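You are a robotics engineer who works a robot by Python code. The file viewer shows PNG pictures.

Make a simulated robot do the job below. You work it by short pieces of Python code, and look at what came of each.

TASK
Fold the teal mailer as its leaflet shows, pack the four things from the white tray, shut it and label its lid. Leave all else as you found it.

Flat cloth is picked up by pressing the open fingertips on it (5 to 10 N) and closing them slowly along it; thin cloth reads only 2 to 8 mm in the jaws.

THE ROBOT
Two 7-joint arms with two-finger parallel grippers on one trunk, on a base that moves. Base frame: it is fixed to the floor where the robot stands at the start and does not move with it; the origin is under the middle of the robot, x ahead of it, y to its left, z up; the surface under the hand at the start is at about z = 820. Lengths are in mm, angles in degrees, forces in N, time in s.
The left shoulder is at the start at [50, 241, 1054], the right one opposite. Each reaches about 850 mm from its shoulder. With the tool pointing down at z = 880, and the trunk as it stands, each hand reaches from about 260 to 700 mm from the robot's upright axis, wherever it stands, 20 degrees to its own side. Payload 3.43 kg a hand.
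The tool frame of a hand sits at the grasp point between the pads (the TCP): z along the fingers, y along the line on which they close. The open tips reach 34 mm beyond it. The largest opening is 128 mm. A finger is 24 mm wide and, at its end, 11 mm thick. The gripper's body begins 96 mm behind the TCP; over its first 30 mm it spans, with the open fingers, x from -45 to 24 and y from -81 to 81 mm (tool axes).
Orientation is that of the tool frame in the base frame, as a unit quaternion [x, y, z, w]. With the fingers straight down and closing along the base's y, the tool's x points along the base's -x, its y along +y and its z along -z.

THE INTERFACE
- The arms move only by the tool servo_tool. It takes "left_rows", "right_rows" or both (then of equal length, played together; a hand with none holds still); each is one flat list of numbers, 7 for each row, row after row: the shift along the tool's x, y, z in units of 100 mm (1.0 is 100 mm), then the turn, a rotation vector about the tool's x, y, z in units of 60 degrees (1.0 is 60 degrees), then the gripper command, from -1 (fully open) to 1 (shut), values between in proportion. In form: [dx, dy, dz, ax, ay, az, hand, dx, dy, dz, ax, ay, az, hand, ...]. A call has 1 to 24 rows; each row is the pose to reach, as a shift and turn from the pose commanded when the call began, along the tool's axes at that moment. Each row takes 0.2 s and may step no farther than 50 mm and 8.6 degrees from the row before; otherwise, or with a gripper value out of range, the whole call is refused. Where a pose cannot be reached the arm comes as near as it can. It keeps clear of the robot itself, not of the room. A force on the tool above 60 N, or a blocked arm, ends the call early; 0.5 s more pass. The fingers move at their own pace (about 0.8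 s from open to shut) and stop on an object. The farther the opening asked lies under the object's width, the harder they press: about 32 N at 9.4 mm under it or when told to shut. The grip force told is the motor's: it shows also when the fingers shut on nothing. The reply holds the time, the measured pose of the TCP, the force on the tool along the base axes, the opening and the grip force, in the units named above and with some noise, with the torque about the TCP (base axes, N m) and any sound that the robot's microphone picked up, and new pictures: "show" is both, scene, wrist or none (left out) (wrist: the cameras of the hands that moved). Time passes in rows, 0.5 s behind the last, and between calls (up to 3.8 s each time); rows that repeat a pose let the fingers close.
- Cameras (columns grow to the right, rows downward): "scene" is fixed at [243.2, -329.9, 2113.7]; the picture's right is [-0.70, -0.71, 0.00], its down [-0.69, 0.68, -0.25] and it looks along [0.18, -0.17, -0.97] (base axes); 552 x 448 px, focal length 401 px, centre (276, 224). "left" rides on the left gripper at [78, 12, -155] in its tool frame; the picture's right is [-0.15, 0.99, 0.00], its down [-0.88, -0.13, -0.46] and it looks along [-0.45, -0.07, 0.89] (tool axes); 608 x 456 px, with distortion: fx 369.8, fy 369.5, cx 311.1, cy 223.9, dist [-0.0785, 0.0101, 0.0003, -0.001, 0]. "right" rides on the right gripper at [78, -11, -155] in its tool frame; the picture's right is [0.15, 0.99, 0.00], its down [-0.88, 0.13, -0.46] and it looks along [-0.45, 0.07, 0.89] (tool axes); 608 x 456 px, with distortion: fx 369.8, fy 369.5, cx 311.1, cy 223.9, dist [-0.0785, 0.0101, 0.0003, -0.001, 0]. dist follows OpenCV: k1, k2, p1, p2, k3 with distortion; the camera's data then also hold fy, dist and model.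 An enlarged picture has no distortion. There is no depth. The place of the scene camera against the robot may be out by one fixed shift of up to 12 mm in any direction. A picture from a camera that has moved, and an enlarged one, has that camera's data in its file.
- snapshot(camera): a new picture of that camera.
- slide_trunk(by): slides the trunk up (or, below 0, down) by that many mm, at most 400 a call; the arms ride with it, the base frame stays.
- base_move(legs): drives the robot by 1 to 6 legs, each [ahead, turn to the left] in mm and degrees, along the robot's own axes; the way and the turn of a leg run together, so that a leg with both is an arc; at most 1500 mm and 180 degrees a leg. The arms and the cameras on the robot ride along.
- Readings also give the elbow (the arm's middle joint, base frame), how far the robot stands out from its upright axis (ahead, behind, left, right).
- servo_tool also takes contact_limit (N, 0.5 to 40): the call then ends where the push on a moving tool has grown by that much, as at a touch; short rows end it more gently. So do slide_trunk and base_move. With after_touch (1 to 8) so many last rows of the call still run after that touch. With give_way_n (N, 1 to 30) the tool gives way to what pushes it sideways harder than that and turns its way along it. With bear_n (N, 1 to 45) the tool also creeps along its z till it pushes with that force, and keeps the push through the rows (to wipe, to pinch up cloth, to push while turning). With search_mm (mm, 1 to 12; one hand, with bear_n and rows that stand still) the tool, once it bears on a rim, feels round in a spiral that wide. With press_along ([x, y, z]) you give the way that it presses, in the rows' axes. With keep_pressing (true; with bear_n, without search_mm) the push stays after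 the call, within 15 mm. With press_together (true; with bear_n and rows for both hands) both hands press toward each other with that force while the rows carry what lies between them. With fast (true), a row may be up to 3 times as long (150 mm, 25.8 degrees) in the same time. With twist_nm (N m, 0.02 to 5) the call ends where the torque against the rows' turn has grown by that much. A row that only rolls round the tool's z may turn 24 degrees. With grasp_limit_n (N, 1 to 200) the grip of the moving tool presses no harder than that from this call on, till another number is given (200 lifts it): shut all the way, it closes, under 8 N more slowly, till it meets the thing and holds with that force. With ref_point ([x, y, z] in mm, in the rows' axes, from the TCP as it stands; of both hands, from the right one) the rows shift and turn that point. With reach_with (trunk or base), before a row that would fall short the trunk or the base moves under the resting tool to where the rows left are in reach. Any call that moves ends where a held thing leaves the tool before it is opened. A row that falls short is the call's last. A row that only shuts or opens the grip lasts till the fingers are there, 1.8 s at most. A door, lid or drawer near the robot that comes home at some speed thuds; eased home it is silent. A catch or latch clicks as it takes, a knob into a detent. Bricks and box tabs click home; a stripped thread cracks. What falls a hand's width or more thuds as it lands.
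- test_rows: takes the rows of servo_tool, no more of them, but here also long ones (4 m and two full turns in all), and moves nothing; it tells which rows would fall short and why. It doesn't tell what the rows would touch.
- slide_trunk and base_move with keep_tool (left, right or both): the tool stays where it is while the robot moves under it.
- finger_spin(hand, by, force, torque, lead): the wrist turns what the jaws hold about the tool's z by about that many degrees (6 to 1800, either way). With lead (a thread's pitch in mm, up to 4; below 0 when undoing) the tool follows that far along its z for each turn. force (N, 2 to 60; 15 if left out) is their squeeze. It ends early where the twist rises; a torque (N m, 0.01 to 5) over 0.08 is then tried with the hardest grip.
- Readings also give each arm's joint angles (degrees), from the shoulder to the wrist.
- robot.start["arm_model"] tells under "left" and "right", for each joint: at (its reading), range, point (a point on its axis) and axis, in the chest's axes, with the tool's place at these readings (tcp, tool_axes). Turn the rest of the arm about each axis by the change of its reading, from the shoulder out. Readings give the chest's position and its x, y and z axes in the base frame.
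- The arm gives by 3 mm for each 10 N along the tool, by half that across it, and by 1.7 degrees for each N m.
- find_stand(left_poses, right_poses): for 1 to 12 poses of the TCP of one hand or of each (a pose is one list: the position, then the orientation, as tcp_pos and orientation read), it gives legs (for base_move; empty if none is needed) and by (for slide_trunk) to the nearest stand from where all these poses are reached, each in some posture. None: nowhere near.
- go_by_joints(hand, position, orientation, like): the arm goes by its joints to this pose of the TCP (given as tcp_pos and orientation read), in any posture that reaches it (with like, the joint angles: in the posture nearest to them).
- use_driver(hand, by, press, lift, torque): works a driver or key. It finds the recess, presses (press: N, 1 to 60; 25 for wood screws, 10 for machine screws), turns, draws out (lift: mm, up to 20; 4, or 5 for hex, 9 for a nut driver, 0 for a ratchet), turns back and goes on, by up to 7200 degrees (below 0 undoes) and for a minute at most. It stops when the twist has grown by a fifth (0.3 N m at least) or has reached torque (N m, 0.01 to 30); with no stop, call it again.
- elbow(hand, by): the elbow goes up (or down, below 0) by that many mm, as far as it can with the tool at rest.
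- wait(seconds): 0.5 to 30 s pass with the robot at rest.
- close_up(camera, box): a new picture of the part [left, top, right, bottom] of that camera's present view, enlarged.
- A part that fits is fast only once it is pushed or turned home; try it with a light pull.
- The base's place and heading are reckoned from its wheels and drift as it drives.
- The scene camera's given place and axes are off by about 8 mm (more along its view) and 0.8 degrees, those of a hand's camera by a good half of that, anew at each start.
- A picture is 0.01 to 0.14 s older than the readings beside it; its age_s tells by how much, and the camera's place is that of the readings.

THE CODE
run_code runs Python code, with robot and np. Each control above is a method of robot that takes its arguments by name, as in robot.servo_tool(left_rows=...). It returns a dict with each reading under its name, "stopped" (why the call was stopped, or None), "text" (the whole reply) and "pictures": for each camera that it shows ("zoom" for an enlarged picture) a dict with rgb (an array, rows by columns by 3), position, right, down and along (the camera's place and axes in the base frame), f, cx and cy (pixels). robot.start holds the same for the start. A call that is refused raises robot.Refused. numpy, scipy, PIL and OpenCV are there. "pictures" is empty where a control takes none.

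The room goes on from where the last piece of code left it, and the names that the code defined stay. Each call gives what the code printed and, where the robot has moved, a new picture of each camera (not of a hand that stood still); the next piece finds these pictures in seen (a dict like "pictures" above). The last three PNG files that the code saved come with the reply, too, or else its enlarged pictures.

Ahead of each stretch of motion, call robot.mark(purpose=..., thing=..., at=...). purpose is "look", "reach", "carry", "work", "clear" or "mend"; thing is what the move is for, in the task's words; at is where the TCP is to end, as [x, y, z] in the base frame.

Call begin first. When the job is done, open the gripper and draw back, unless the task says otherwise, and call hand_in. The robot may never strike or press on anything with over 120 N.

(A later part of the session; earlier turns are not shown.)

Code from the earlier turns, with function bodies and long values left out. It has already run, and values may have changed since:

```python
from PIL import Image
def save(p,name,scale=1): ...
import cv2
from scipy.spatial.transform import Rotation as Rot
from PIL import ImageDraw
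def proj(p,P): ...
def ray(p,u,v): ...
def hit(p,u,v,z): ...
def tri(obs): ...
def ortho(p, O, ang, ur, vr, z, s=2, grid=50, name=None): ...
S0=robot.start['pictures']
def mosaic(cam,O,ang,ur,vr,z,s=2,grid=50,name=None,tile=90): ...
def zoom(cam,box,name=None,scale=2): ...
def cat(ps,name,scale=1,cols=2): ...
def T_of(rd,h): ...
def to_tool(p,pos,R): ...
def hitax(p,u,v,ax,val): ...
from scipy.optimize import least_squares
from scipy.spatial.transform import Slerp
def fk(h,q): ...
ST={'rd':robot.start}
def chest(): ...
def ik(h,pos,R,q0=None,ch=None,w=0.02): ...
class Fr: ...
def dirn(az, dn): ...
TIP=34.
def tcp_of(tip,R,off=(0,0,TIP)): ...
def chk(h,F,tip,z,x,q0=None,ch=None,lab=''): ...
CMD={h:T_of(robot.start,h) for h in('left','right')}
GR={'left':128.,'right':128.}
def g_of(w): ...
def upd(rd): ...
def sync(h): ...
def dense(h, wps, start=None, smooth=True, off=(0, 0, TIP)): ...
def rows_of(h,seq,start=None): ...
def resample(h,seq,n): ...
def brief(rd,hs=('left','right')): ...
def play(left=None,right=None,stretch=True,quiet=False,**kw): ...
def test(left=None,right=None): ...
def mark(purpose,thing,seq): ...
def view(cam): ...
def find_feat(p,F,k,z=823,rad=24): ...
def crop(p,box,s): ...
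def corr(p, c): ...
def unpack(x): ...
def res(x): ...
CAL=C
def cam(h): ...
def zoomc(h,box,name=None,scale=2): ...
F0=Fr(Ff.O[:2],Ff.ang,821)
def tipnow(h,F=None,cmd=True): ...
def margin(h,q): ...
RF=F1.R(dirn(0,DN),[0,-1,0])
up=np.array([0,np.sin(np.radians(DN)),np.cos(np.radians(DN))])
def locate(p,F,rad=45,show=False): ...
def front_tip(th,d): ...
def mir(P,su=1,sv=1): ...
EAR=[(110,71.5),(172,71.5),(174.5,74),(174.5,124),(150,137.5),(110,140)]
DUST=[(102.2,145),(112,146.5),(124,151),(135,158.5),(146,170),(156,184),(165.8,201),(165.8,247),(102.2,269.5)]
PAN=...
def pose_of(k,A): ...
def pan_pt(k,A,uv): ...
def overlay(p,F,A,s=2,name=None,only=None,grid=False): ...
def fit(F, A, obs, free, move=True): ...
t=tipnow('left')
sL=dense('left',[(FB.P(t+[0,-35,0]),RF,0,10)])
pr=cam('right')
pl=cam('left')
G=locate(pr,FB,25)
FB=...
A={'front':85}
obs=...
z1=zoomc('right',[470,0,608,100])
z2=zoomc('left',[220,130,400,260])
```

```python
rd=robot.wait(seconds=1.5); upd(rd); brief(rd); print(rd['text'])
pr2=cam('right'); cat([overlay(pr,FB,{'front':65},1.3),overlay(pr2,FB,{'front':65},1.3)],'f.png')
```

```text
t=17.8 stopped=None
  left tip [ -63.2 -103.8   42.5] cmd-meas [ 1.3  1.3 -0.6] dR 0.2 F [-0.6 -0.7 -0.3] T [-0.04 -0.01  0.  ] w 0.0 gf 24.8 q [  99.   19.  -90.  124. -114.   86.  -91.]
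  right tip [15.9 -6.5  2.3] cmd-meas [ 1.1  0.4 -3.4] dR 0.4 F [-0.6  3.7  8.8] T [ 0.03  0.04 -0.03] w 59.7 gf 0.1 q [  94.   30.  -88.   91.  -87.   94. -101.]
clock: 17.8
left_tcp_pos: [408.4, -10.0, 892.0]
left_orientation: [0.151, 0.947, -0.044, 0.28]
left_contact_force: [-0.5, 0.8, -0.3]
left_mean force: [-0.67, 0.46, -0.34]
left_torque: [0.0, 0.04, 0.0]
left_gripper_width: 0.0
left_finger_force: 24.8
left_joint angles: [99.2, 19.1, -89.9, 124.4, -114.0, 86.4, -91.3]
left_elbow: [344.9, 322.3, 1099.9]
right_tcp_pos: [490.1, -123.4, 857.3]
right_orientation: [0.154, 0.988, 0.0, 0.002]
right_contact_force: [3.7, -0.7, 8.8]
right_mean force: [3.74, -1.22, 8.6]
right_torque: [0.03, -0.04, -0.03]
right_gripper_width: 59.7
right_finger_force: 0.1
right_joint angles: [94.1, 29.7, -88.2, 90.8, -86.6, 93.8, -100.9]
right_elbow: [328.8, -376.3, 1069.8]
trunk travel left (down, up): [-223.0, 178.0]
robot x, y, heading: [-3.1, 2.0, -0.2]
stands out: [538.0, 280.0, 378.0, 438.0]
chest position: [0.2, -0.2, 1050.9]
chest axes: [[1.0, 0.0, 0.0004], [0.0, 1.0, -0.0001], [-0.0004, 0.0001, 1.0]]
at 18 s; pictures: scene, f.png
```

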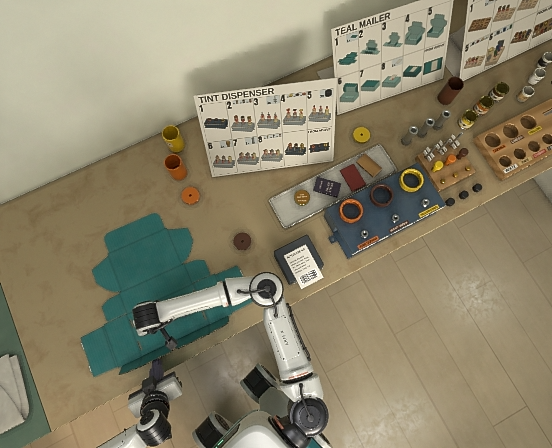

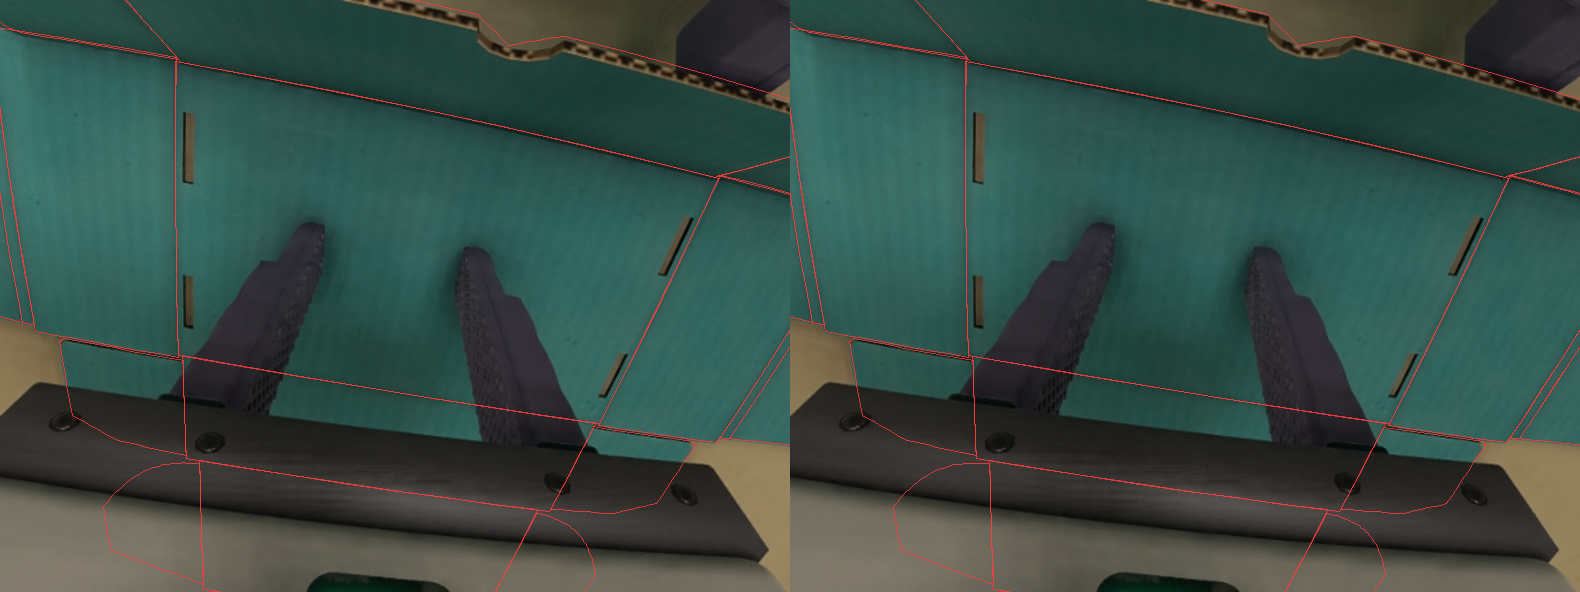

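```python
RhR=FB.R([0,0,-1],[0,-1,0])
t=tipnow('right')
sR=dense('right',[(FB.P(t[0]+1,t[1]+2,9),None,60,6),(FB.P(33,34,10),RhR,60,20),(FB.P(35,38,4),RhR,60,6),(FB.P(35,38,-4),RhR,60,4)])
t=tipnow('left')
sL=dense('left',[(FB.P(t+[0,-12,-10]),RF,0,10)])
mark('reach','teal mailer floor',sR)
rd=play(left=sL,right=sR,stretch=False)
pr=cam('right');pl=cam('left')
G=locate(pr,FB,25)
if G: FB=G; ST['F']=FB
A={'front':50}
cat([overlay(pr,FB,A,1.3),overlay(pl,FB,A,1.3)],'f.png')
```

```text
t=20.0 stopped=None
  left tip [ -63.3 -114.8   33.1] cmd-meas [ 1.3  0.3 -1.2] dR 0.2 F [-0.2 -0.9  0.5] T [0.01 0.01 0.  ] w 0.0 gf 25.3 q [  98.   19.  -91.  127. -116.   87.  -89.]
  right tip [36.2 37.8  1.5] cmd-meas [-1.2  0.2 -5.5] dR 0.2 F [ 1.1 -1.4 11.9] T [-0.08 -0.15 -0.02] w 59.7 gf 0.1 q [  94.   31.  -88.   83.  -87.   94. -108.]
   ["left joints allow a turn about the tool's z of: [90.0, -280.0]", "right joints allow a turn about the tool's z of: [280.0, -60.0]"]
[('sLb', array([0.6, 0.8])), ('sLf', array([0.1, 1.4])), ('sRb', array([-0.7, -0. ])), ('sRf', array([-1.1,  0.3]))]
shift [-0.3  0.6] turn -0.27 vs F0 [-0.8 -7.8  0. ] -2.43
at 20 s; pictures: scene, right, left, f.png
```

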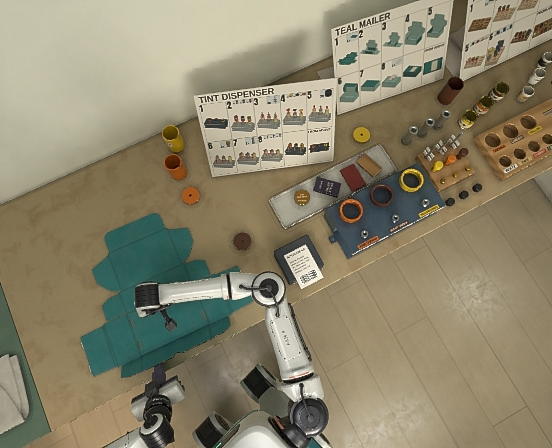

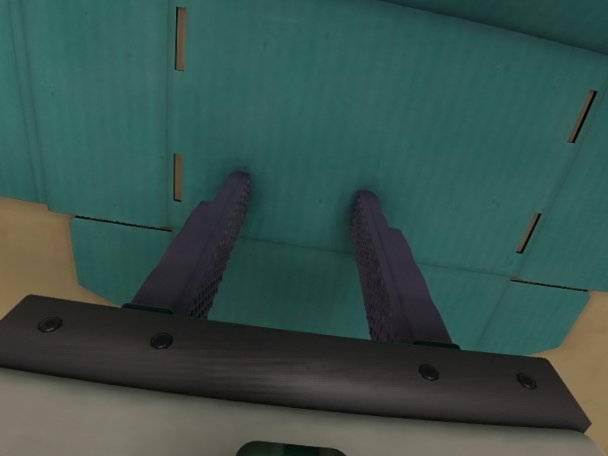

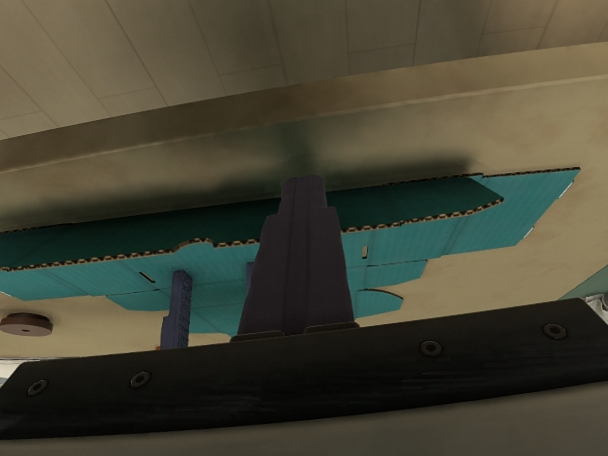

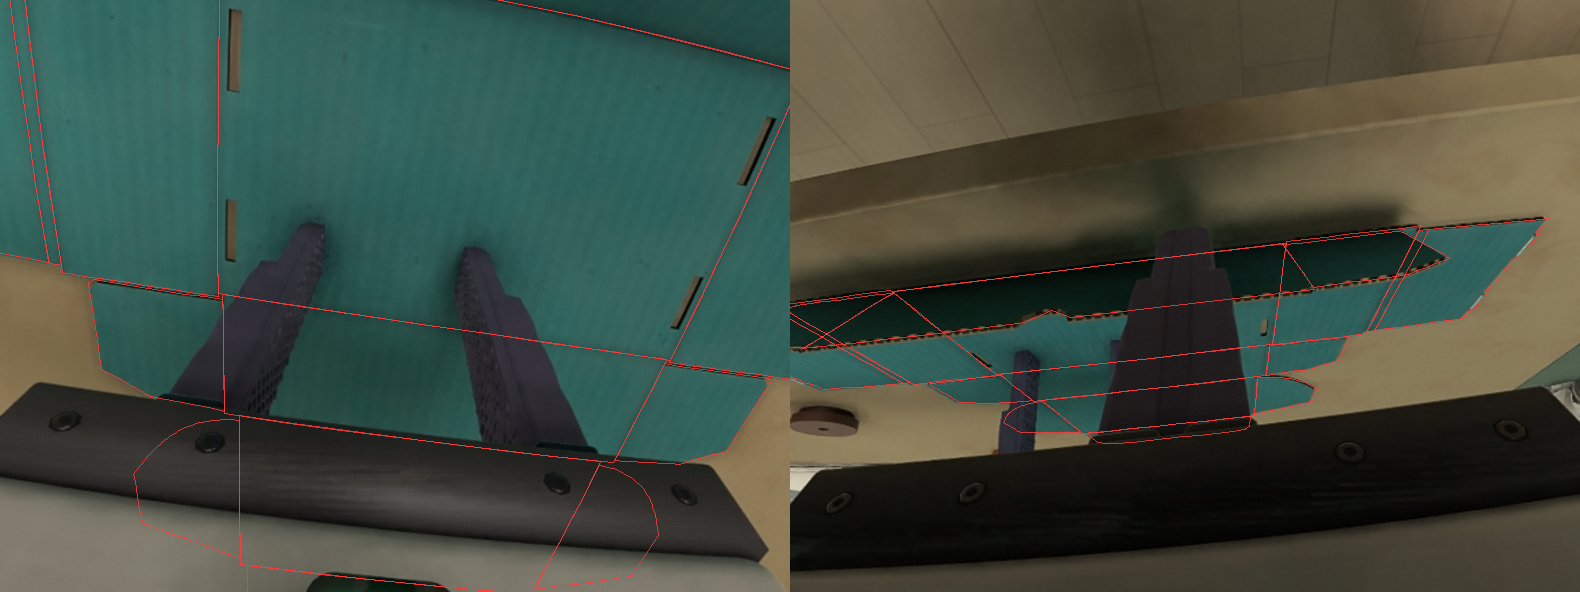

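```python
def wall_tip(th,r=54):
    t=np.radians(th); hinge=np.array([-63,-68.8,1.]); e=np.array([0,-np.cos(t),np.sin(t)]); nrm=np.array([0,-np.sin(t),-np.cos(t)])
    return hinge+r*e+1.2*nrm-12*up
sL=dense('left',[(FB.P(wall_tip(th)),RF,0,10) for th in(65,85,105,125,140,155)])
mark('work','teal mailer front wall',sL)
rd=play(left=sL+[sL[-1]]*3); print([l for l in rd['text'].split('\n') if 'mean' in l])
pr=cam('right');pl=cam('left')
A={'front':153}
cat([overlay(pr,FB,A,1.3),overlay(pl,FB,A,1.3)],'f.png')
```

```text
t=23.0 stopped=None
  left tip [-62.1 -32.1  26.8] cmd-meas [-0.8  2.  -8.2] dR 0.9 F [-0.4 -8.2 14.3] T [ 0.06 -0.05  0.05] w 0.0 gf 25.0 q [  96.   16.  -92.  110. -118.   80. -101.]
  right tip [36.2 37.8  1.5] cmd-meas [-1.2 -0.1 -5.5] dR 0.4 F [-0.   2.  11.6] T [-0.01 -0.18 -0.06] w 59.8 gf 0.4 q [  94.   31.  -88.   83.  -88.   94. -108.]
   ["left joints allow a turn about the tool's z of: [80.0, -310.0]"]
['left_mean force: [-7.65, 3.73, 15.76]', 'right_mean force: [2.1, -0.5, 10.74]']
at 23 s; pictures: scene, left, f.png
```

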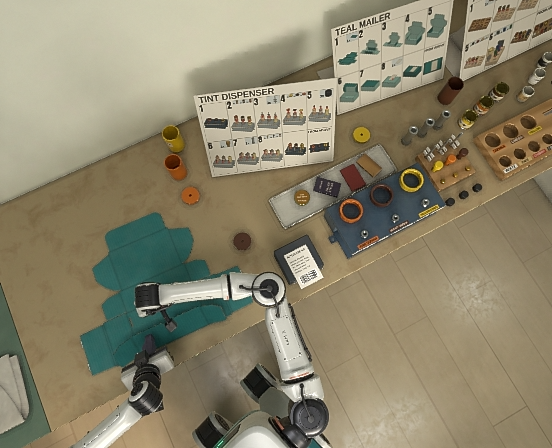

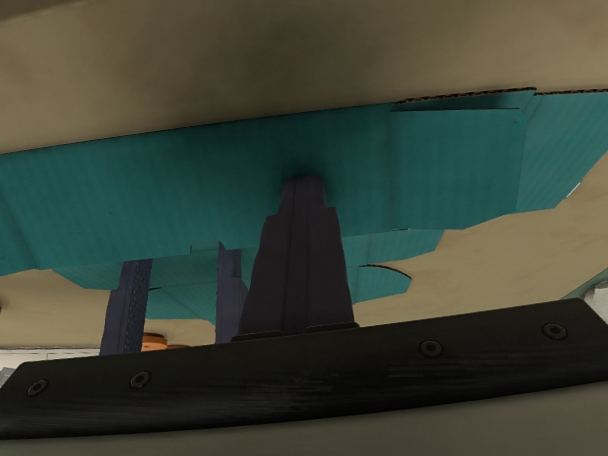

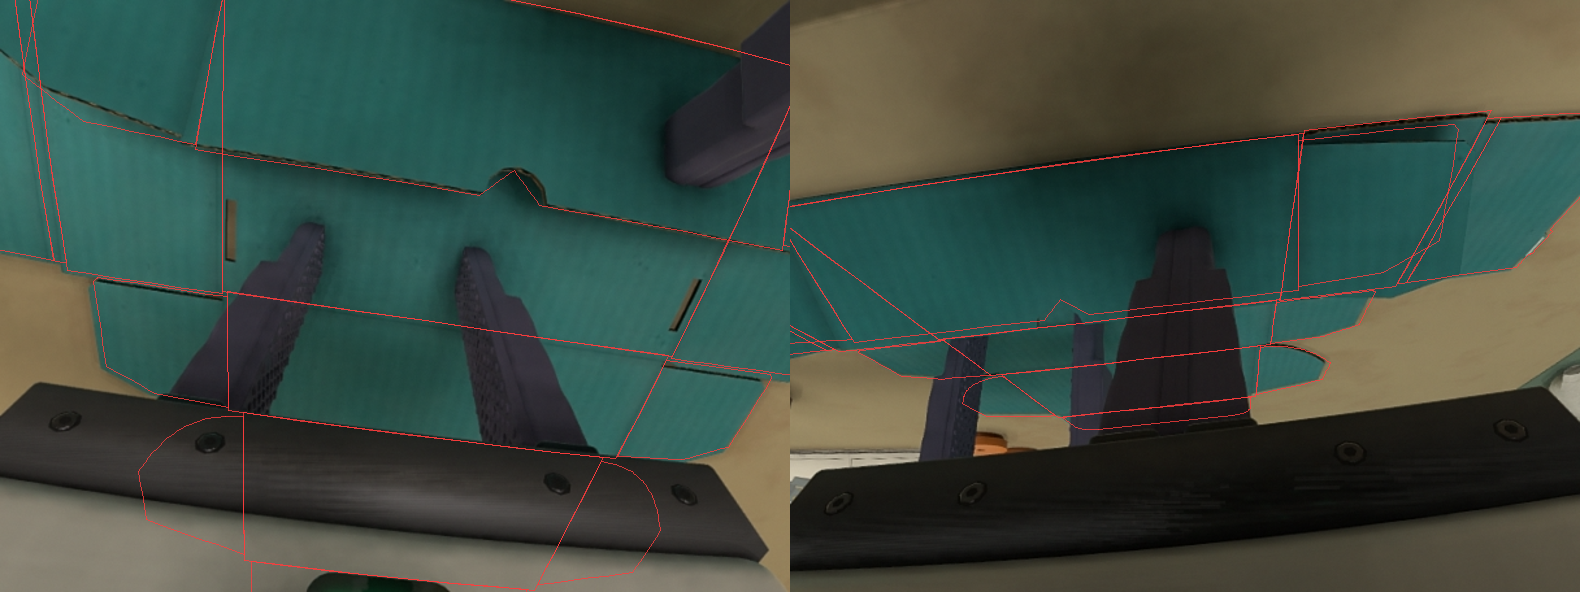

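```python
sL=dense('left',[(FB.P(wall_tip(th)),RF,0,14) for th in(135,110,85)]+[(FB.P(-68,-118,45),RF,0,14)])
mark('clear','teal mailer front wall',sL)
rd=play(left=sL)
pr=cam('right');pl=cam('left')
G=locate(pr,FB,25)
if G: FB=G; ST['F']=FB
A={'front':85}
cat([overlay(pr,FB,A,1.3),overlay(pl,FB,A,1.3)],'f.png')
```

```text
t=25.2 stopped=None
  left tip [ -68.4 -118.3   45. ] cmd-meas [0.5 0.4 0. ] dR 0.3 F [-0.3  0.4  0.1] T [0. 0. 0.] w 0.0 gf 24.8 q [ 100.   21.  -89.  128. -114.   87.  -90.]
  right tip [36.2 37.8  1.5] cmd-meas [-1.1 -0.2 -5.5] dR 0.2 F [ 0.9 -1.  11.5] T [-0.12 -0.11  0.  ] w 59.8 gf 0.1 q [  94.   31.  -88.   83.  -87.   94. -108.]
   ["left joints allow a turn about the tool's z of: [90.0, -280.0]"]
[('sLb', array([0.6, 2.3])), ('sLf', array([-0.3,  2.6])), ('sRb', array([0.6, 0.4])), ('sRf', array([-0.2,  0.1]))]
shift [0.2 1.3] turn -0.60 vs F0 [-0.6 -6.5  0. ] -3.03
at 25 s; pictures: scene, left, f.png
```

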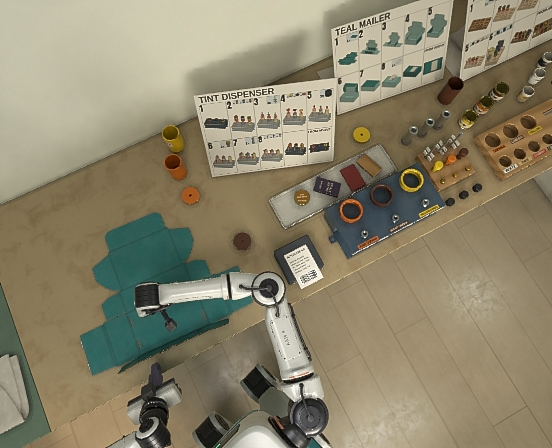

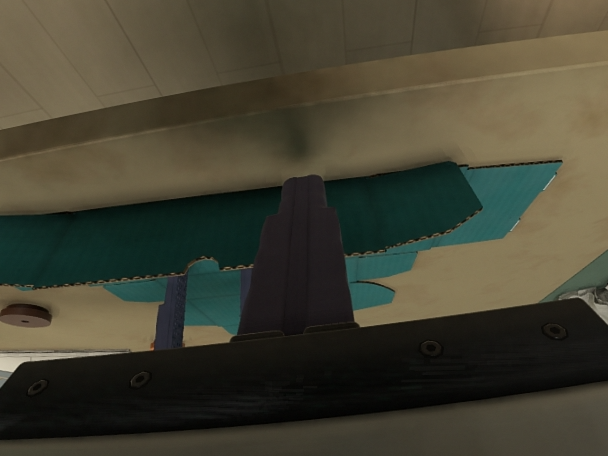

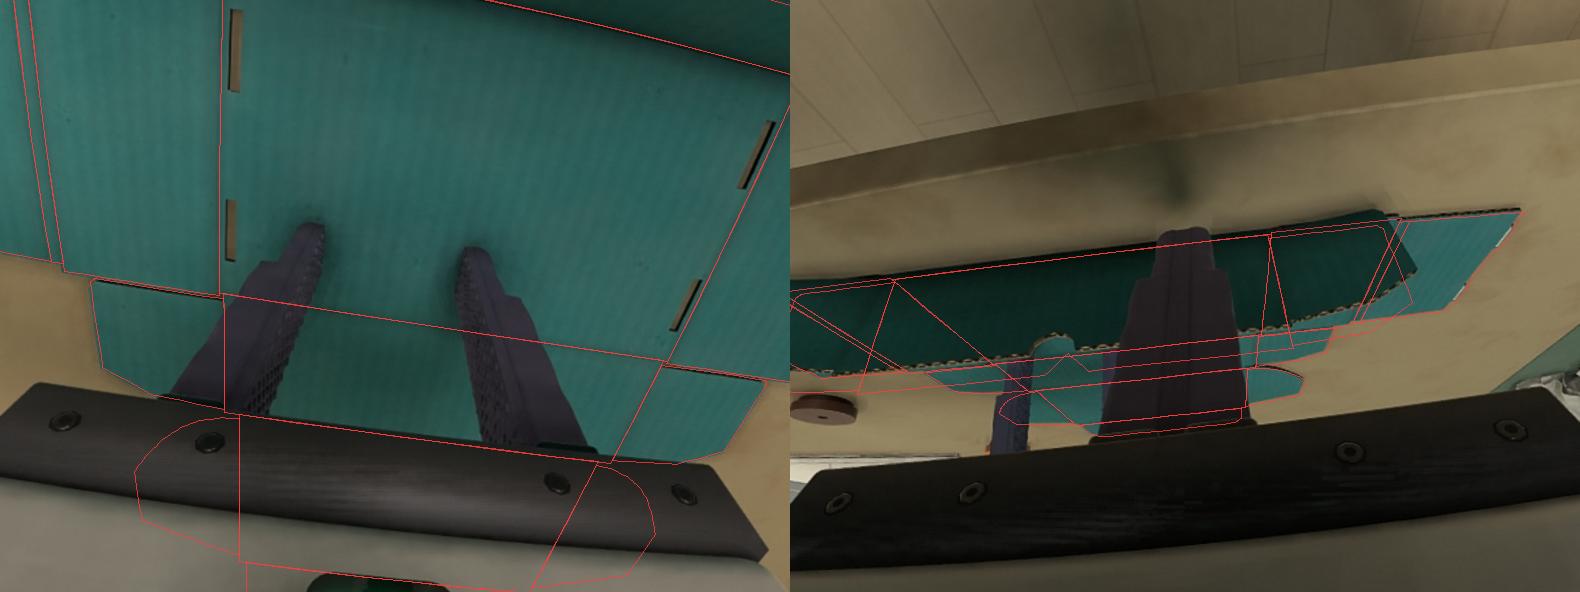

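```python
zs=zoomc('scene',[105,300,245,390]); zl=zoomc('left',[340,130,520,280])
A={'front':71,'efL':-8,'efR':-8}
cat([overlay(zs,FB,A,1.4),overlay(zl,FB,A,1.3)],'f.png')
obs=[(pl,'front',(11,-141.8),np.array([1031-790.4,356])/1.3),(pl,'front',(-11,-141.8),np.array([1076-790.4,352])/1.3),(pl,'efL',(-174.5,-124),np.array([1416-790.4,271])/1.3)]
fit(FB,A,obs,['front','efL'],move=False)
```

```text
shift [0. 0. 0.] {'front': np.float64(71.3), 'efL': np.float64(-7.5)} res [ 1.1 -0.3  2.3 -1.   4.5  0.5]
at 25 s; pictures: f.png
```

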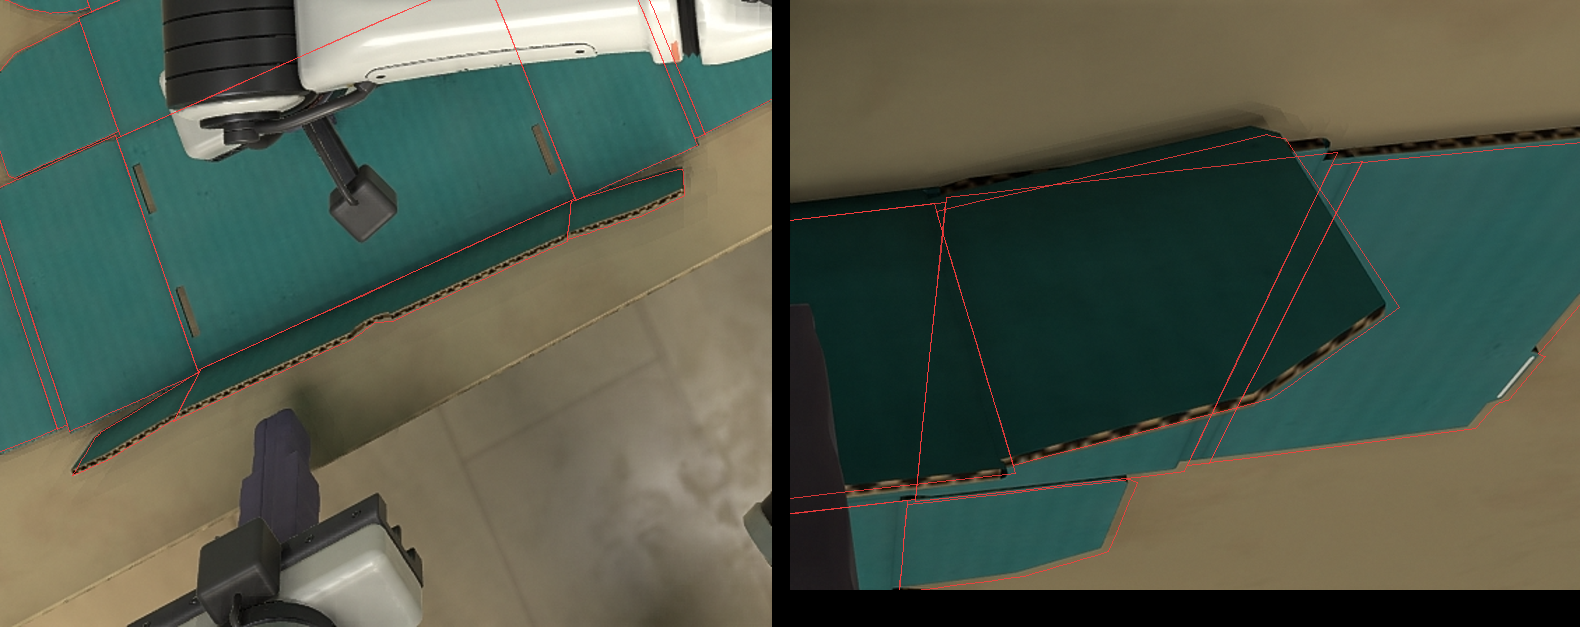

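```python
def draw_hand(p,h,d,s):
    pos,R=T_of(ST['rd'],h)
    def seg(a,b,c): d.line([tuple(x) for x in proj(p,pos+R.apply([a,b]))*s],fill=c,width=1)
    def box(lo,hi,c):
        import itertools
        for i,j,k in itertools.product((0,1),repeat=3):
            P=[(lo,hi)[i][0],(lo,hi)[j][1],(lo,hi)[k][2]]
            for ax,f in enumerate((i,j,k)):
                if f==0: Q=list(P);Q[ax]=hi[ax];seg(P,Q,c)
    box((-45,-81,-126),(24,81,-96),(255,0,0)); sy=12 if h=='left' else -11
    box((63,sy-15,-185),(93,sy+15,-155),(0,255,0)); seg((0,0,34),(0,0,-236),(0,0,255))
zs=zoomc('scene',[110,340,220,448]); im=Image.fromarray(zs['rgb']).resize((1104,896),Image.BICUBIC); draw_hand(zs,'left',ImageDraw.Draw(im),2); im.save('f.png')
print(T_of(ST['rd'],'left')[1].as_matrix().round(2), FB.inv(pl['position']))
```

```text
[[-0.8   0.31  0.52]
 [ 0.26  0.95 -0.17]
 [-0.55  0.   -0.84]] [ -72.12417787 -290.71006024  160.38092511]
at 25 s; pictures: f.png
```

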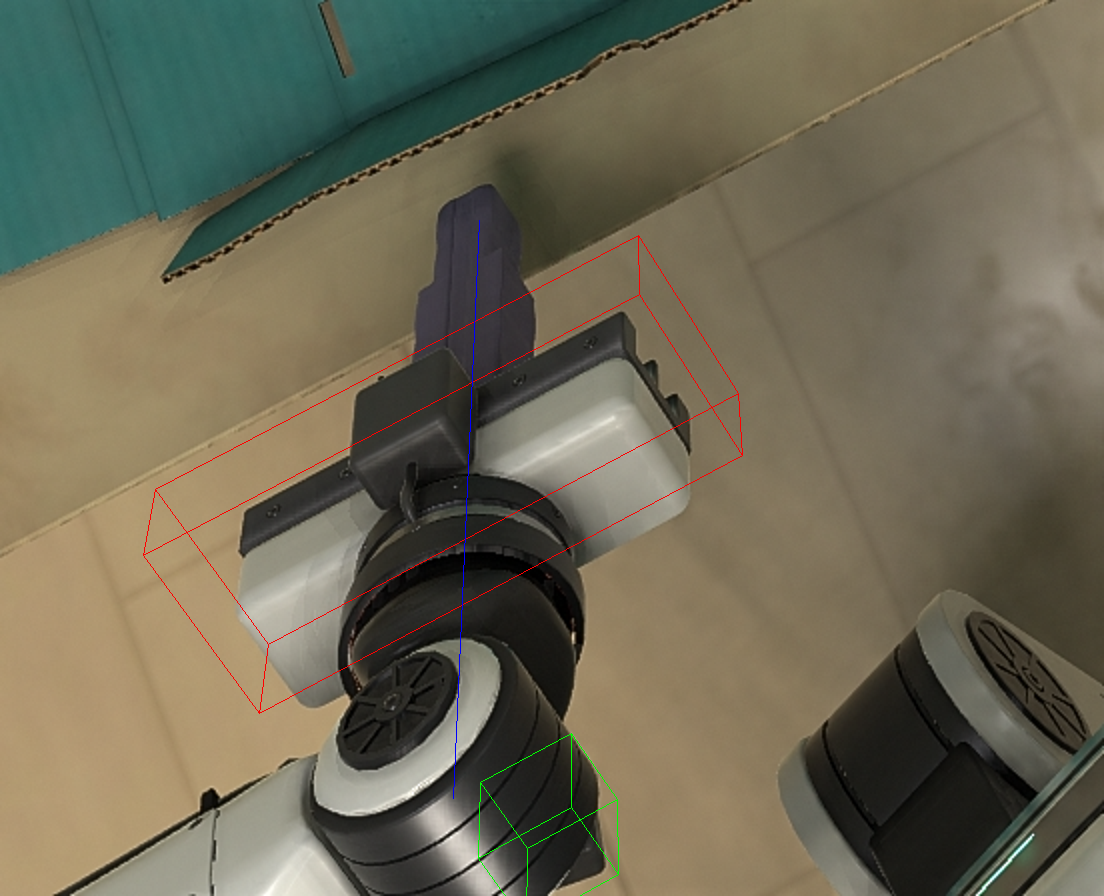

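```python
from matplotlib.path import Path as MPath
```

```text
Traceback (most recent call last):
  File "code30", line 2, in <module>
    from matplotlib.path import Path as MPath
ModuleNotFoundError: No module named 'matplotlib'
at 25 s; pictures: none, as the robot has not moved
```

```python
def samp(poly,d=3.):
    P=np.array(poly,np.float32);lo=P.min(0);hi=P.max(0);pts=[]
    for x in np.arange(lo[0],hi[0],d):
        for y in np.arange(lo[1],hi[1],d):
            if cv2.pointPolygonTest(P,(float(x),float(y)),False)>=0: pts.append((x,y))
    for i in range(len(P)):
        a_,b_=P[i],P[(i+1)%len(P)];n=max(2,int(np.linalg.norm(b_-a_)/1.5)); pts+=list(a_+np.linspace(0,1,n)[:,None]*(b_-a_))
    return np.array(pts)
SAMP={k:samp(v[3]) for k,v in PAN.items()}
def hand_boxes(h,W):
    sy=12 if h=='left' else -11; B={}
    for s,n in((1,'+'),(-1,'-')):
        ys=lambda a_,b_:sorted((s*a_,s*b_))
        y=ys(W/2,W/2+11);B['tip'+n]=((-12,y[0],-12),(12,y[1],34))
        y=ys(W/2,W/2+17);B['fin'+n]=((-12,y[0],-100),(12,y[1],-12))
    B['body']=((-24,-67,-162),(24,67,-96));B['cube']=((-46,-17,-138),(-20,17,-96));B['wrist']=((-38,-38,-280),(38,38,-162));B['cam']=((35,sy-17,-200),(97,sy+17,-142))
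    return B
def sd(P,lo,hi):
    lo=np.array(lo,float);hi=np.array(hi,float);q=np.abs(P-(lo+hi)/2)-(hi-lo)/2
    return np.linalg.norm(np.maximum(q,0),axis=1)+np.minimum(q.max(1),0)
import itertools
def corners(lo,hi): return np.array(list(itertools.product(*zip(lo,hi))),float)
def clear(h,pose,F,A,thr=12,skip=(),T=None):
    p,R,W=pose;B=hand_boxes(h,W);out=[]
    for k in PAN:
        if k in skip: continue
        Q=pan_pt(k,A,SAMP[k]); Q=T(Q) if T else Q
        P=R.inv().apply(F.P(Q)-p)
        for n,(lo,hi) in B.items():
            d=sd(P,lo,hi).min()-1.2
            if d<thr: out.append((round(float(d),1),n,k))
    for n,(lo,hi) in B.items():
        z=(p+R.apply(corners(lo,hi)))[:,2].min()-821
        if z<thr: out.append((round(float(z),1),n,'table'))
    return sorted(out)
def hh(pl_,pr_):
    best=(1e9,)
    for n,(lo,hi) in hand_boxes('left',pl_[2]).items():
        G=np.array(list(itertools.product(*[np.linspace(a_,b_,6) for a_,b_ in zip(lo,hi)])));P=pr_[1].inv().apply(pl_[0]+pl_[1].apply(G)-pr_[0])
        for m,(l2,h2) in hand_boxes('right',pr_[2]).items(): best=min(best,(round(float(sd(P,l2,h2).min())),n,m))
    return best
def ikseq(h,seq,q=None,every=1,pr=True):
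    q=np.array(ST['rd'][h+'_joint angles']) if q is None else q; worst=0;mm=999
    for s in seq[::every]+[seq[-1]]:
        q,e,pts=ik(h,s[0],s[1],q); worst=max(worst,e); mm=min(mm,margin(h,q).min())
    if pr: print(h,'n',len(seq),'worst err %.1f min margin %.0f'%(worst,mm),'end',q.round(0),'elbow',pts[3].round(0),'wrist',pts[5].round(0))
    return q
def pose(F,tip,z,x,W=0):
    R=F.R(z,x); return (tcp_of(F.P(tip),R),R,W)
FW=Fr([478,-45],-3,821)
def fw_pose(F,th,u=70,s=20,pitch=26,W=0,dn=0):
    t=np.radians(th);e=np.array([0,-np.cos(t),np.sin(t)]);n=np.array([0,np.sin(t),np.cos(t)]);pp=np.radians(pitch)
    return pose(F,np.array([u,-68.8,2.])+s*e+(dn-1.2)*n,np.array([-np.cos(pp),0,0])-np.sin(pp)*e,e,W)
q=None
for F,th in((FB,72),(FW,80),(FW,100)):
    P=fw_pose(F,th); q=ikseq('right',[P],q); print(clear('right',P,F,{'front':th,'back':146 if th==100 else 0}))
q=None
for tip in([-180,130,13],[-75,130,13],[-75,85,55],[-75,25,48]):
    P=pose(FW,tip,dirn(90,22),[0,0,1]); q=ikseq('left',[P],q)
mosaic('scene',F0.O[:2],F0.ang,[-620,-250],[-200,300],822,s=1.5,name='m0.png')
```

```text
right n 1 worst err 0.0 min margin 12 end [  79.   90. -102.  132.  -48.   17.  -83.] elbow [  69. -551. 1043.] wrist [ 286. -363.  954.]
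[(-2.1, 'fin+', 'efR'), (-2.1, 'fin+', 'front'), (-2.1, 'tip+', 'efR'), (-2.1, 'tip+', 'front'), (-0.3, 'fin-', 'efR'), (-0.3, 'fin-', 'front'), (-0.3, 'tip-', 'efR'), (-0.3, 'tip-', 'front'), (7.0, 'tip-', 'table'), (9.0, 'tip+', 'floor'), (9.0, 'tip-', 'floor'), (10.4, 'tip+', 'table')]
right n 1 worst err 0.0 min margin 26 end [ 80.  76. -97. 118. -34.  39. -90.] elbow [ 142. -537. 1032.] wrist [ 368. -352.  959.]
[(-2.2, 'fin+', 'efR'), (-2.2, 'fin+', 'front'), (-2.2, 'tip+', 'efR'), (-2.2, 'tip+', 'front'), (-0.2, 'fin-', 'efR'), (-0.2, 'fin-', 'front'), (-0.2, 'tip-', 'efR'), (-0.2, 'tip-', 'front'), (9.0, 'tip+', 'floor'), (9.0, 'tip-', 'table'), (9.1, 'tip-', 'floor'), (10.9, 'tip+', 'table')]
right n 1 worst err 0.0 min margin 37 end [ 83.  69. -98. 107. -29.  51. -76.] elbow [ 178. -523. 1032.] wrist [ 416. -355.  959.]
[(-3.5, 'fin+', 'dR'), (-2.6, 'fin+', 'efR'), (-2.6, 'fin+', 'front'), (-2.6, 'tip+', 'efR'), (-2.6, 'tip+', 'front'), (0.2, 'fin-', 'efR'), (0.2, 'fin-', 'front'), (0.2, 'tip-', 'efR'), (0.2, 'tip-', 'front'), (2.0, 'fin-', 'dR'), (7.3, 'tip+', 'floor'), (9.1, 'tip-', 'floor'), (9.4, 'tip+', 'table'), (9.8, 'body', 'dR'), (11.3, 'tip-', 'table')]
left n 1 worst err 0.1 min margin 16 end [ 72.  20. -46.  18. -63.  96. -98.] elbow [336. 332. 974.] wrist [630. 378. 935.]
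left n 1 worst err 0.0 min margin 32 end [ 66.  17. -47.  39. -64.  83. -85.] elbow [328. 320. 939.] wrist [625. 273. 935.]
left n 1 worst err 0.0 min margin 37 end [ 60.  28. -45.  64. -63.  78. -71.] elbow [300. 372. 924.] wrist [580. 275. 977.]
left n 1 worst err 0.0 min margin 44 end [ 52.  36. -44.  84. -63.  71. -64.] elbow [260. 414. 903.] wrist [520. 279. 970.]
at 25 s; pictures: m0.png
```

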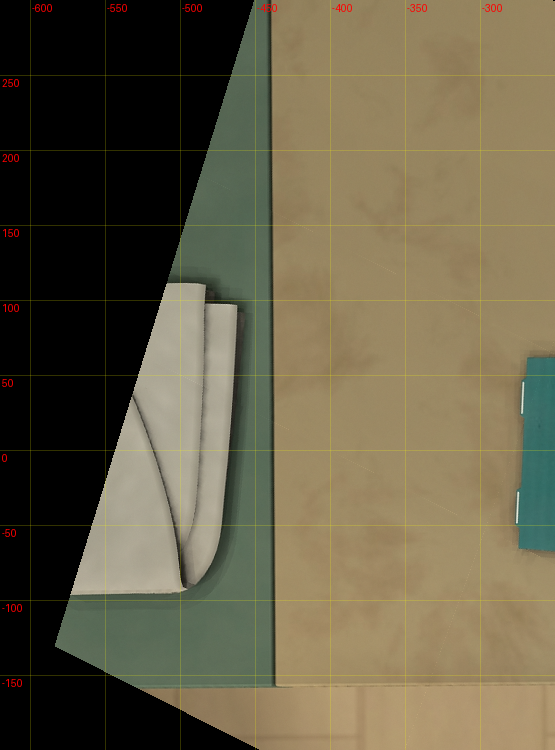

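```python
FW=Fr([468,-45],0,821)
def wp(P,sp,rs=7.8): return (P[0]+P[1].apply([0,0,TIP]),P[1],P[2],sp,rs)
PIT=22
g_up=fw_pose(FB,71.5,u=72,s=105,pitch=PIT,W=54); g=fw_pose(FB,71.5,u=70,s=24,pitch=PIT,W=54)
Rmid=Slerp([0,1],Rot.concatenate([CMD['right'][1],g[1]]))
sR=dense('right',[(FB.P(37,32,35),Rmid([0.05])[0],58,30),(FB.P(55,-35,108),Rmid([0.6])[0],54,40),wp(g_up,40),wp(g,18)])
PL0=pose(FW,[-215,130,16],dirn(90,22),[0,0,1])
Lmid=Slerp([0,1],Rot.concatenate([CMD['left'][1],PL0[1]]))
sL=dense('left',[(FB.P(-100,-135,100),Lmid([0.15])[0],0,35),(FB.P(-230,-30,110),Lmid([0.55])[0],0,40),(FW.P(-220,120,50),PL0[1],0,35),wp(PL0,20)])
A={'front':71.3,'efL':-7.5,'efR':-7.5}
def checkseq(sL=None,sR=None,F=None,A=None,thr=8,skip=()):
    S={h:s for h,s in(('left',sL),('right',sR)) if s}; n=max(len(s) for s in S.values())
    S={h:resample(h,s,n) for h,s in S.items()}
    for h in S: ikseq(h,S[h])
    cur={h:(CMD[h][0],CMD[h][1],GR[h]) for h in CMD}; m=(1e9,)
    for i in range(n):
        for h in S:
            cur[h]=S[h][i]; c_=clear(h,S[h][i],F,A,thr,skip)
            if c_: print('  ',i,h,c_[:4])
        m=min(m,hh(cur['left'],cur['right'])+(i,))
    print('hands apart',m)
checkseq(sL,sR,FB,A); test(left=sL,right=sR)
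```

```text
left n 20 worst err 0.0 min margin 18 end [ 69.  35. -63.  39. -44.  88. -94.] elbow [299. 405. 967.] wrist [598. 420. 938.]
right n 20 worst err 0.0 min margin 5 end [  69.   90.  -94.  130.  -27.   17. -106.] elbow [  68. -551. 1042.] wrist [ 287. -371.  941.]
   19 left [(4.9, 'tip+', 'table'), (4.9, 'tip-', 'table')]
   19 right [(1.8, 'tip-', 'table')]
hands apart (115, 'body', 'cam', 0)
every row is in reach
at 25 s; pictures: scene
```

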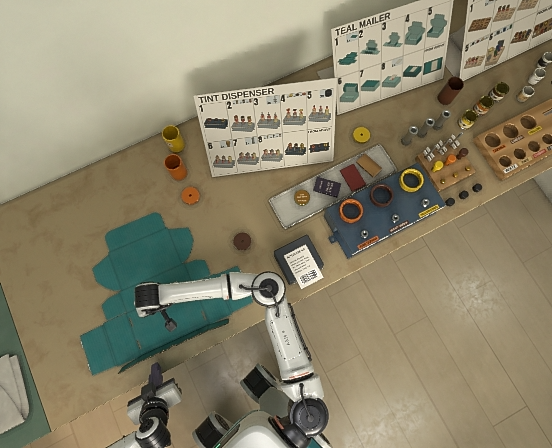

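```python
g=fw_pose(FB,71.5,u=70,s=26,pitch=PIT,W=42); g_up=fw_pose(FB,71.5,u=72,s=105,pitch=PIT,W=48)
sR=dense('right',[(FB.P(37,32,35),Rmid([0.05])[0],58,30),(FB.P(55,-35,108),Rmid([0.6])[0],52,40),wp(g_up,40),wp(g,18)])
PL0=pose(FW,[-215,130,22],dirn(90,22),[0,0,1])
sL=dense('left',[(FB.P(-100,-135,100),Lmid([0.15])[0],0,35),(FB.P(-230,-30,110),Lmid([0.55])[0],0,40),(FW.P(-220,120,50),PL0[1],0,35),wp(PL0,20)])
mark('reach','teal mailer front wall',sR)
rd=play(left=sL,right=sR)
pr=cam('right');pl=cam('left')
cat([overlay(pr,FB,A,1.3),overlay(pl,FB,A,1.3)],'f.png')
```

```text
t=29.7 stopped=None
  left tip [-297.7  -13.7   20.4] cmd-meas [1.2 1.2 1.6] dR 0.2 F [-0.3 -0.1  0.6] T [-0.03  0.01  0.01] w 0.0 gf 24.9 q [ 69.  36. -63.  40. -44.  88. -93.]
  right tip [ 71.8 -77.8  25.1] cmd-meas [-1.9 -0.4  1.5] dR 0.5 F [ 0.1 -0.2 -0.1] T [-0.02 -0.02 -0.04] w 41.8 gf 0.0 q [  64.   90.  -90.  130.  -24.   18. -109.]
   ["left joints allow a turn about the tool's z of: [80.0, -280.0]", "right joints allow a turn about the tool's z of: [280.0, -60.0]"]
at 30 s; pictures: scene, right, left, f.png
```

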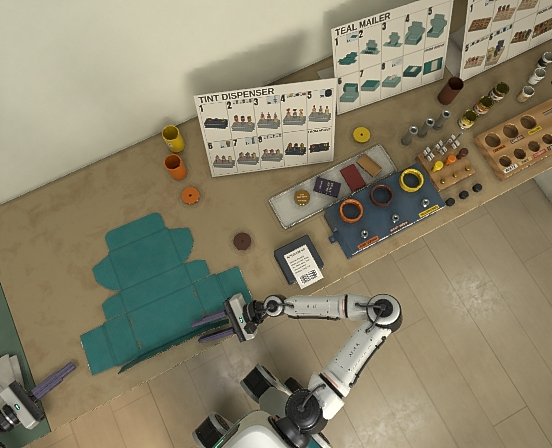

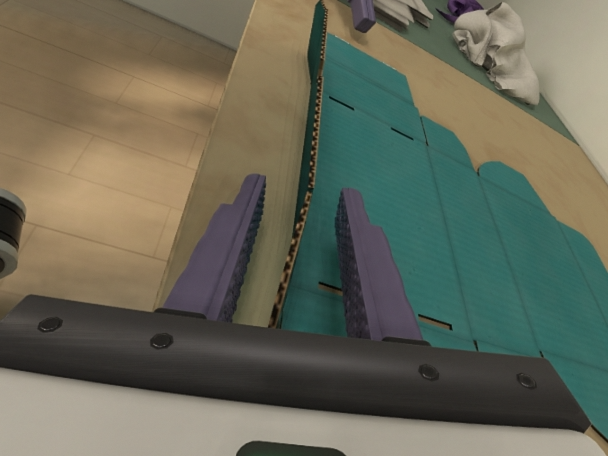

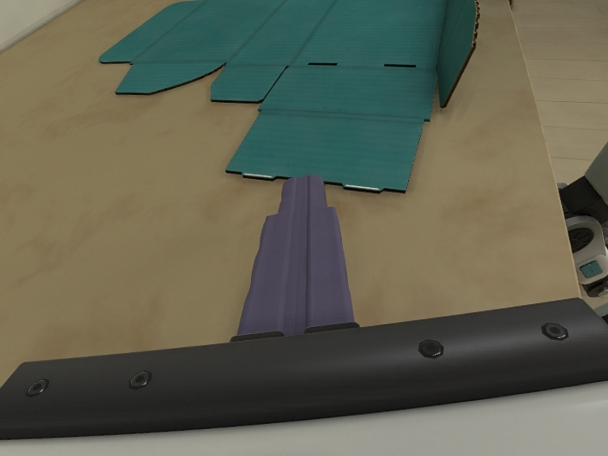

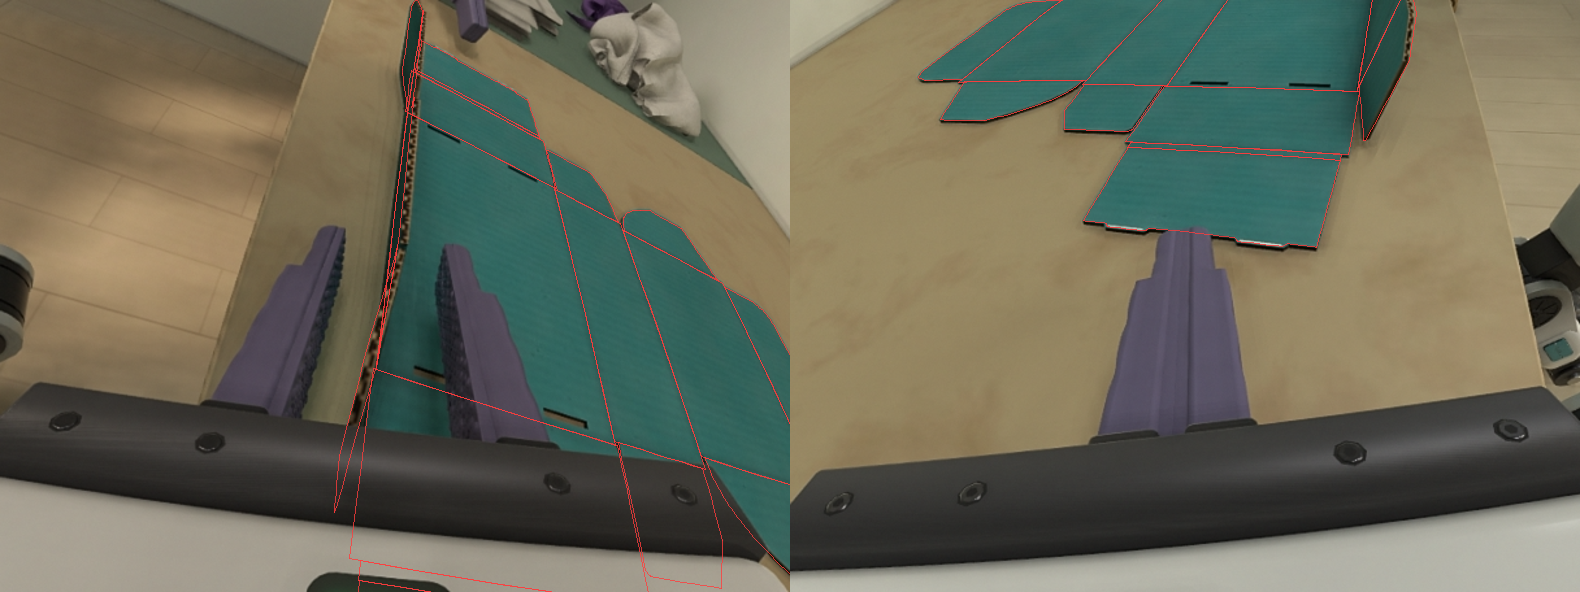

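```python
Fold=Fr([513.2,-117.5],-17.5)
sc0=corr(S0['scene'],CAL['scene']); rc0=corr(S0['right'],CAL['right'])
def sc_px(u,v): return proj(S0['scene'],Fold.P(u,v,2))
def rz(x,y): # tile 4 of g.png -> right start picture
    k=min(608/200,456/190); return np.array([100+((x-790.4)/1.3-304)/k,135+((y-592.8)/1.3-228)/k])
Image.fromarray(crop(S0['right'],[0,40,110,220],6)).save('f.png')
```

```text
at 30 s; pictures: f.png
```

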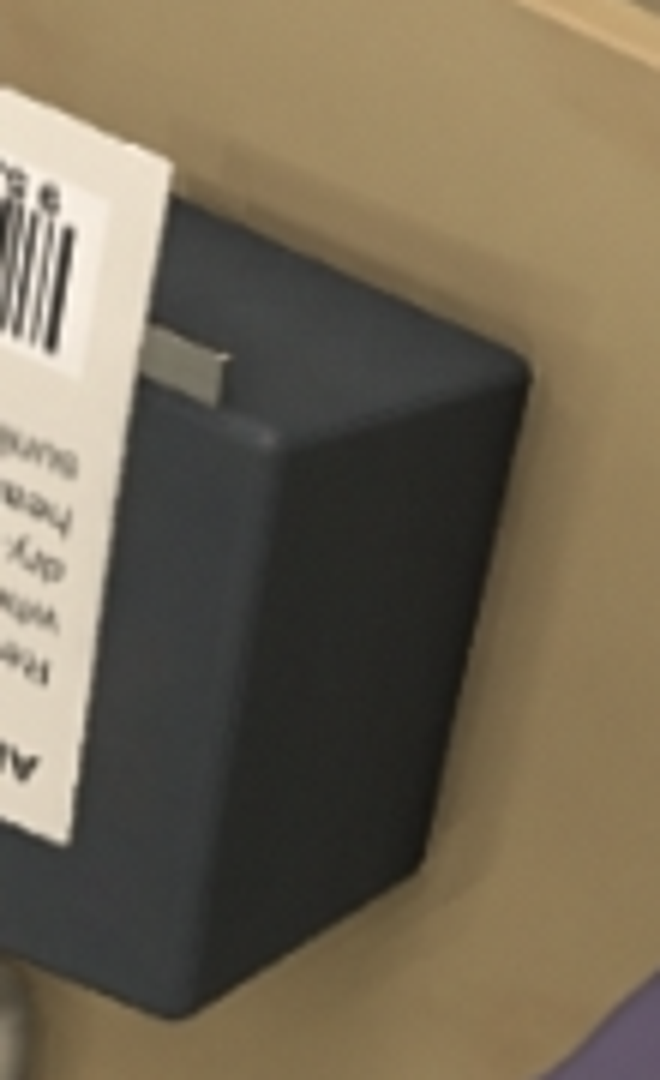

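```python
LAB=[]
for (u,v),(x,y) in(((409,-128.5),(174,163)),((409,-7.5),(70,847))):
    X,e=tri([(sc0,*sc_px(u,v)),(rc0,x/6,40+y/6)]); print(F0.inv(X).round(1),e); LAB.append(X)
print(F0.inv(hit(rc0,530/6,40+368/6,821)).round(1),F0.inv(hit(rc0,424/6,40+868/6,821)).round(1))
# grasp relation: hand pose in the front wall's frame
def wall_T(F,th,roll=0,lift=0):
    R,t=pose_of('front',{'front':th}); Rr=Rot.from_rotvec([0,np.radians(roll),0]); pv=np.array([112.2,0,0])
    return Rot.from_matrix(F.M)*Rr*R, F.P(Rr.apply(t-pv)+pv+[0,0,lift])
Rw,tw=wall_T(FB,71.5); pm,Rm_=T_of(ST['rd'],'right')
GRASP=(Rw.inv().apply(pm-tw),Rw.inv()*CMD['right'][1])
def hold_pose(F,th,roll=0,lift=0,W=0):
    Rw,tw=wall_T(F,th,roll,lift); return (tw+Rw.apply(GRASP[0]),Rw*GRASP[1],W)
def lerpF(Fa,Fb,t): return Fr(Fa.O[:2]+(Fb.O-Fa.O)[:2]*t,Fa.ang+(Fb.ang-Fa.ang)*t,821)
def printer_clear(h,seq):
    q=np.array(ST['rd'][h+'_joint angles']);m=1e9
    for s in seq:
        q,e,pts=ik(h,s[0],s[1],q)
        P=np.r_[pts[3]+np.linspace(0,1,15)[:,None]*(pts[5]-pts[3]),pts[5]+np.linspace(0,1,5)[:,None]*(pts[6]-pts[5])]
        m=min(m,sd(F0.inv(P),(378,-125,0),(510,25,75)).min()-48)
    return round(m)
car=[wp(hold_pose(lerpF(FB,FW,t),71.5+8*t,r,l),12,3.0) for t,r,l in((0.03,0.5,2),(0.5,4,3),(1,10,1))]
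GR['right']=0;sR=dense('right',car);GR['right']=42
ikseq('right',sR);print('printer',printer_clear('right',sR))
def rollT(roll):
    Rr=Rot.from_rotvec([0,np.radians(roll),0]); pv=np.array([112.2,0,0]); return lambda Q:Rr.apply(Q-pv)+pv
print(clear('right',sR[-1],FW,{'front':80,'oR':10},T=rollT(10),skip=('front','efR')))
for u in(-215,-175,-140,-110,-78):
    print(u,clear('left',pose(FW,[u,131,14],dirn(90,22),[0,0,1]),FW,{'front':80,'oR':10,'oL':-3},T=rollT(10)))
```

```text
[ 407.  -121.5   74. ] [0.5, 0.5]
[406.7  -7.8  75.6] [0.1, 0.1]
[387.8 -86.8   0. ] [386.9  18.8   0. ]
right n 9 worst err 0.0 min margin 15 end [  64.   76.  -87.  110.  -13.   48. -116.] elbow [ 136. -537. 1011.] wrist [ 375. -386.  909.]
printer -3
[]
-215 [(2.9, 'tip+', 'table'), (2.9, 'tip-', 'table')]
-175 [(2.9, 'tip+', 'table'), (2.9, 'tip-', 'table')]
-140 [(2.0, 'body', 'iL'), (2.9, 'tip+', 'table'), (2.9, 'tip-', 'table'), (9.7, 'tip+', 'ebL'), (10.5, 'fin+', 'ebL'), (11.4, 'tip-', 'ebL')]
-110 [(-1.6, 'fin+', 'ebL'), (-1.2, 'body', 'iL'), (0.9, 'fin-', 'ebL'), (2.9, 'tip+', 'table'), (2.9, 'tip-', 'table'), (3.3, 'tip-', 'ebL'), (3.4, 'tip+', 'ebL'), (11.8, 'tip+', 'back'), (11.8, 'tip-', 'back')]
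-78 [(-9.7, 'fin+', 'ebL'), (-7.8, 'fin-', 'ebL'), (-2.5, 'body', 'iL'), (-1.9, 'tip-', 'ebL'), (-1.7, 'tip+', 'ebL'), (-0.2, 'tip+', 'back'), (-0.2, 'tip-', 'back'), (0.5, 'fin-', 'dL'), (1.5, 'tip-', 'lid'), (2.8, 'tip-', 'dL'), (2.9, 'tip+', 'table'), (2.9, 'tip-', 'table'), (8.9, 'fin+', 'back'), (8.9, 'fin-', 'back'), (10.1, 'tip+', 'lid')]
at 30 s; pictures: none, as the robot has not moved
```

```python
FW=Fr([468,-30],0,821)
car=[wp(hold_pose(lerpF(FB,FW,t),71.5+6*t,r,l),12,3.0) for t,r,l in((0.03,0.5,3),(0.5,4,8),(1,8.5,12))]
GR['right']=0;sR=dense('right',car);GR['right']=42
ikseq('right',sR);print('printer',printer_clear('right',sR))
close=[(CMD['right'][0],CMD['right'][1],0)]*3
mark('carry','teal mailer',sR)
rd=play(right=close+sR)
ST['F']=FW
pr=cam('right');pl=cam('left')
def overlayT(p,F,A,T,s=1.3):
    class G: pass
    g_=G(); g_.P=lambda Q:F.P(T(Q)); return overlay(p,g_,A,s)
T=lambda Q:rollT(8.5)(Q)+[0,0,6]
A={'front':77.5,'efL':-7.5,'oR':4}
cat([overlayT(pr,FW,A,T),overlayT(pl,FW,A,T)],'f.png')
```

```text
right n 9 worst err 0.0 min margin 15 end [  66.   76.  -87.  113.  -16.   44. -113.] elbow [ 138. -536. 1014.] wrist [ 371. -368.  925.]
printer 13
t=33.1 stopped=None
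  left tip [-300.   -13.    22.2] cmd-meas [ 3.4  0.5 -0.3] dR 0.2 F [-2.2 -3.2  0.5] T [-0.05 -0.02 -0.13] w 0.0 gf 25.1 q [ 70.  36. -65.  40. -42.  88. -93.]
  right tip [  37.7 -100.1   44.3] cmd-meas [-3.4 -3.5 -0.7] dR 3.2 F [2.6 3.9 0.2] T [-0.14  0.15 -1.63] w 6.6 gf 32.5 q [  71.   78.  -94.  115.  -12.   41. -116.]
   ["right joints allow a turn about the tool's z of: [310.0, -60.0]"]
at 33 s; pictures: scene, right, f.png
```

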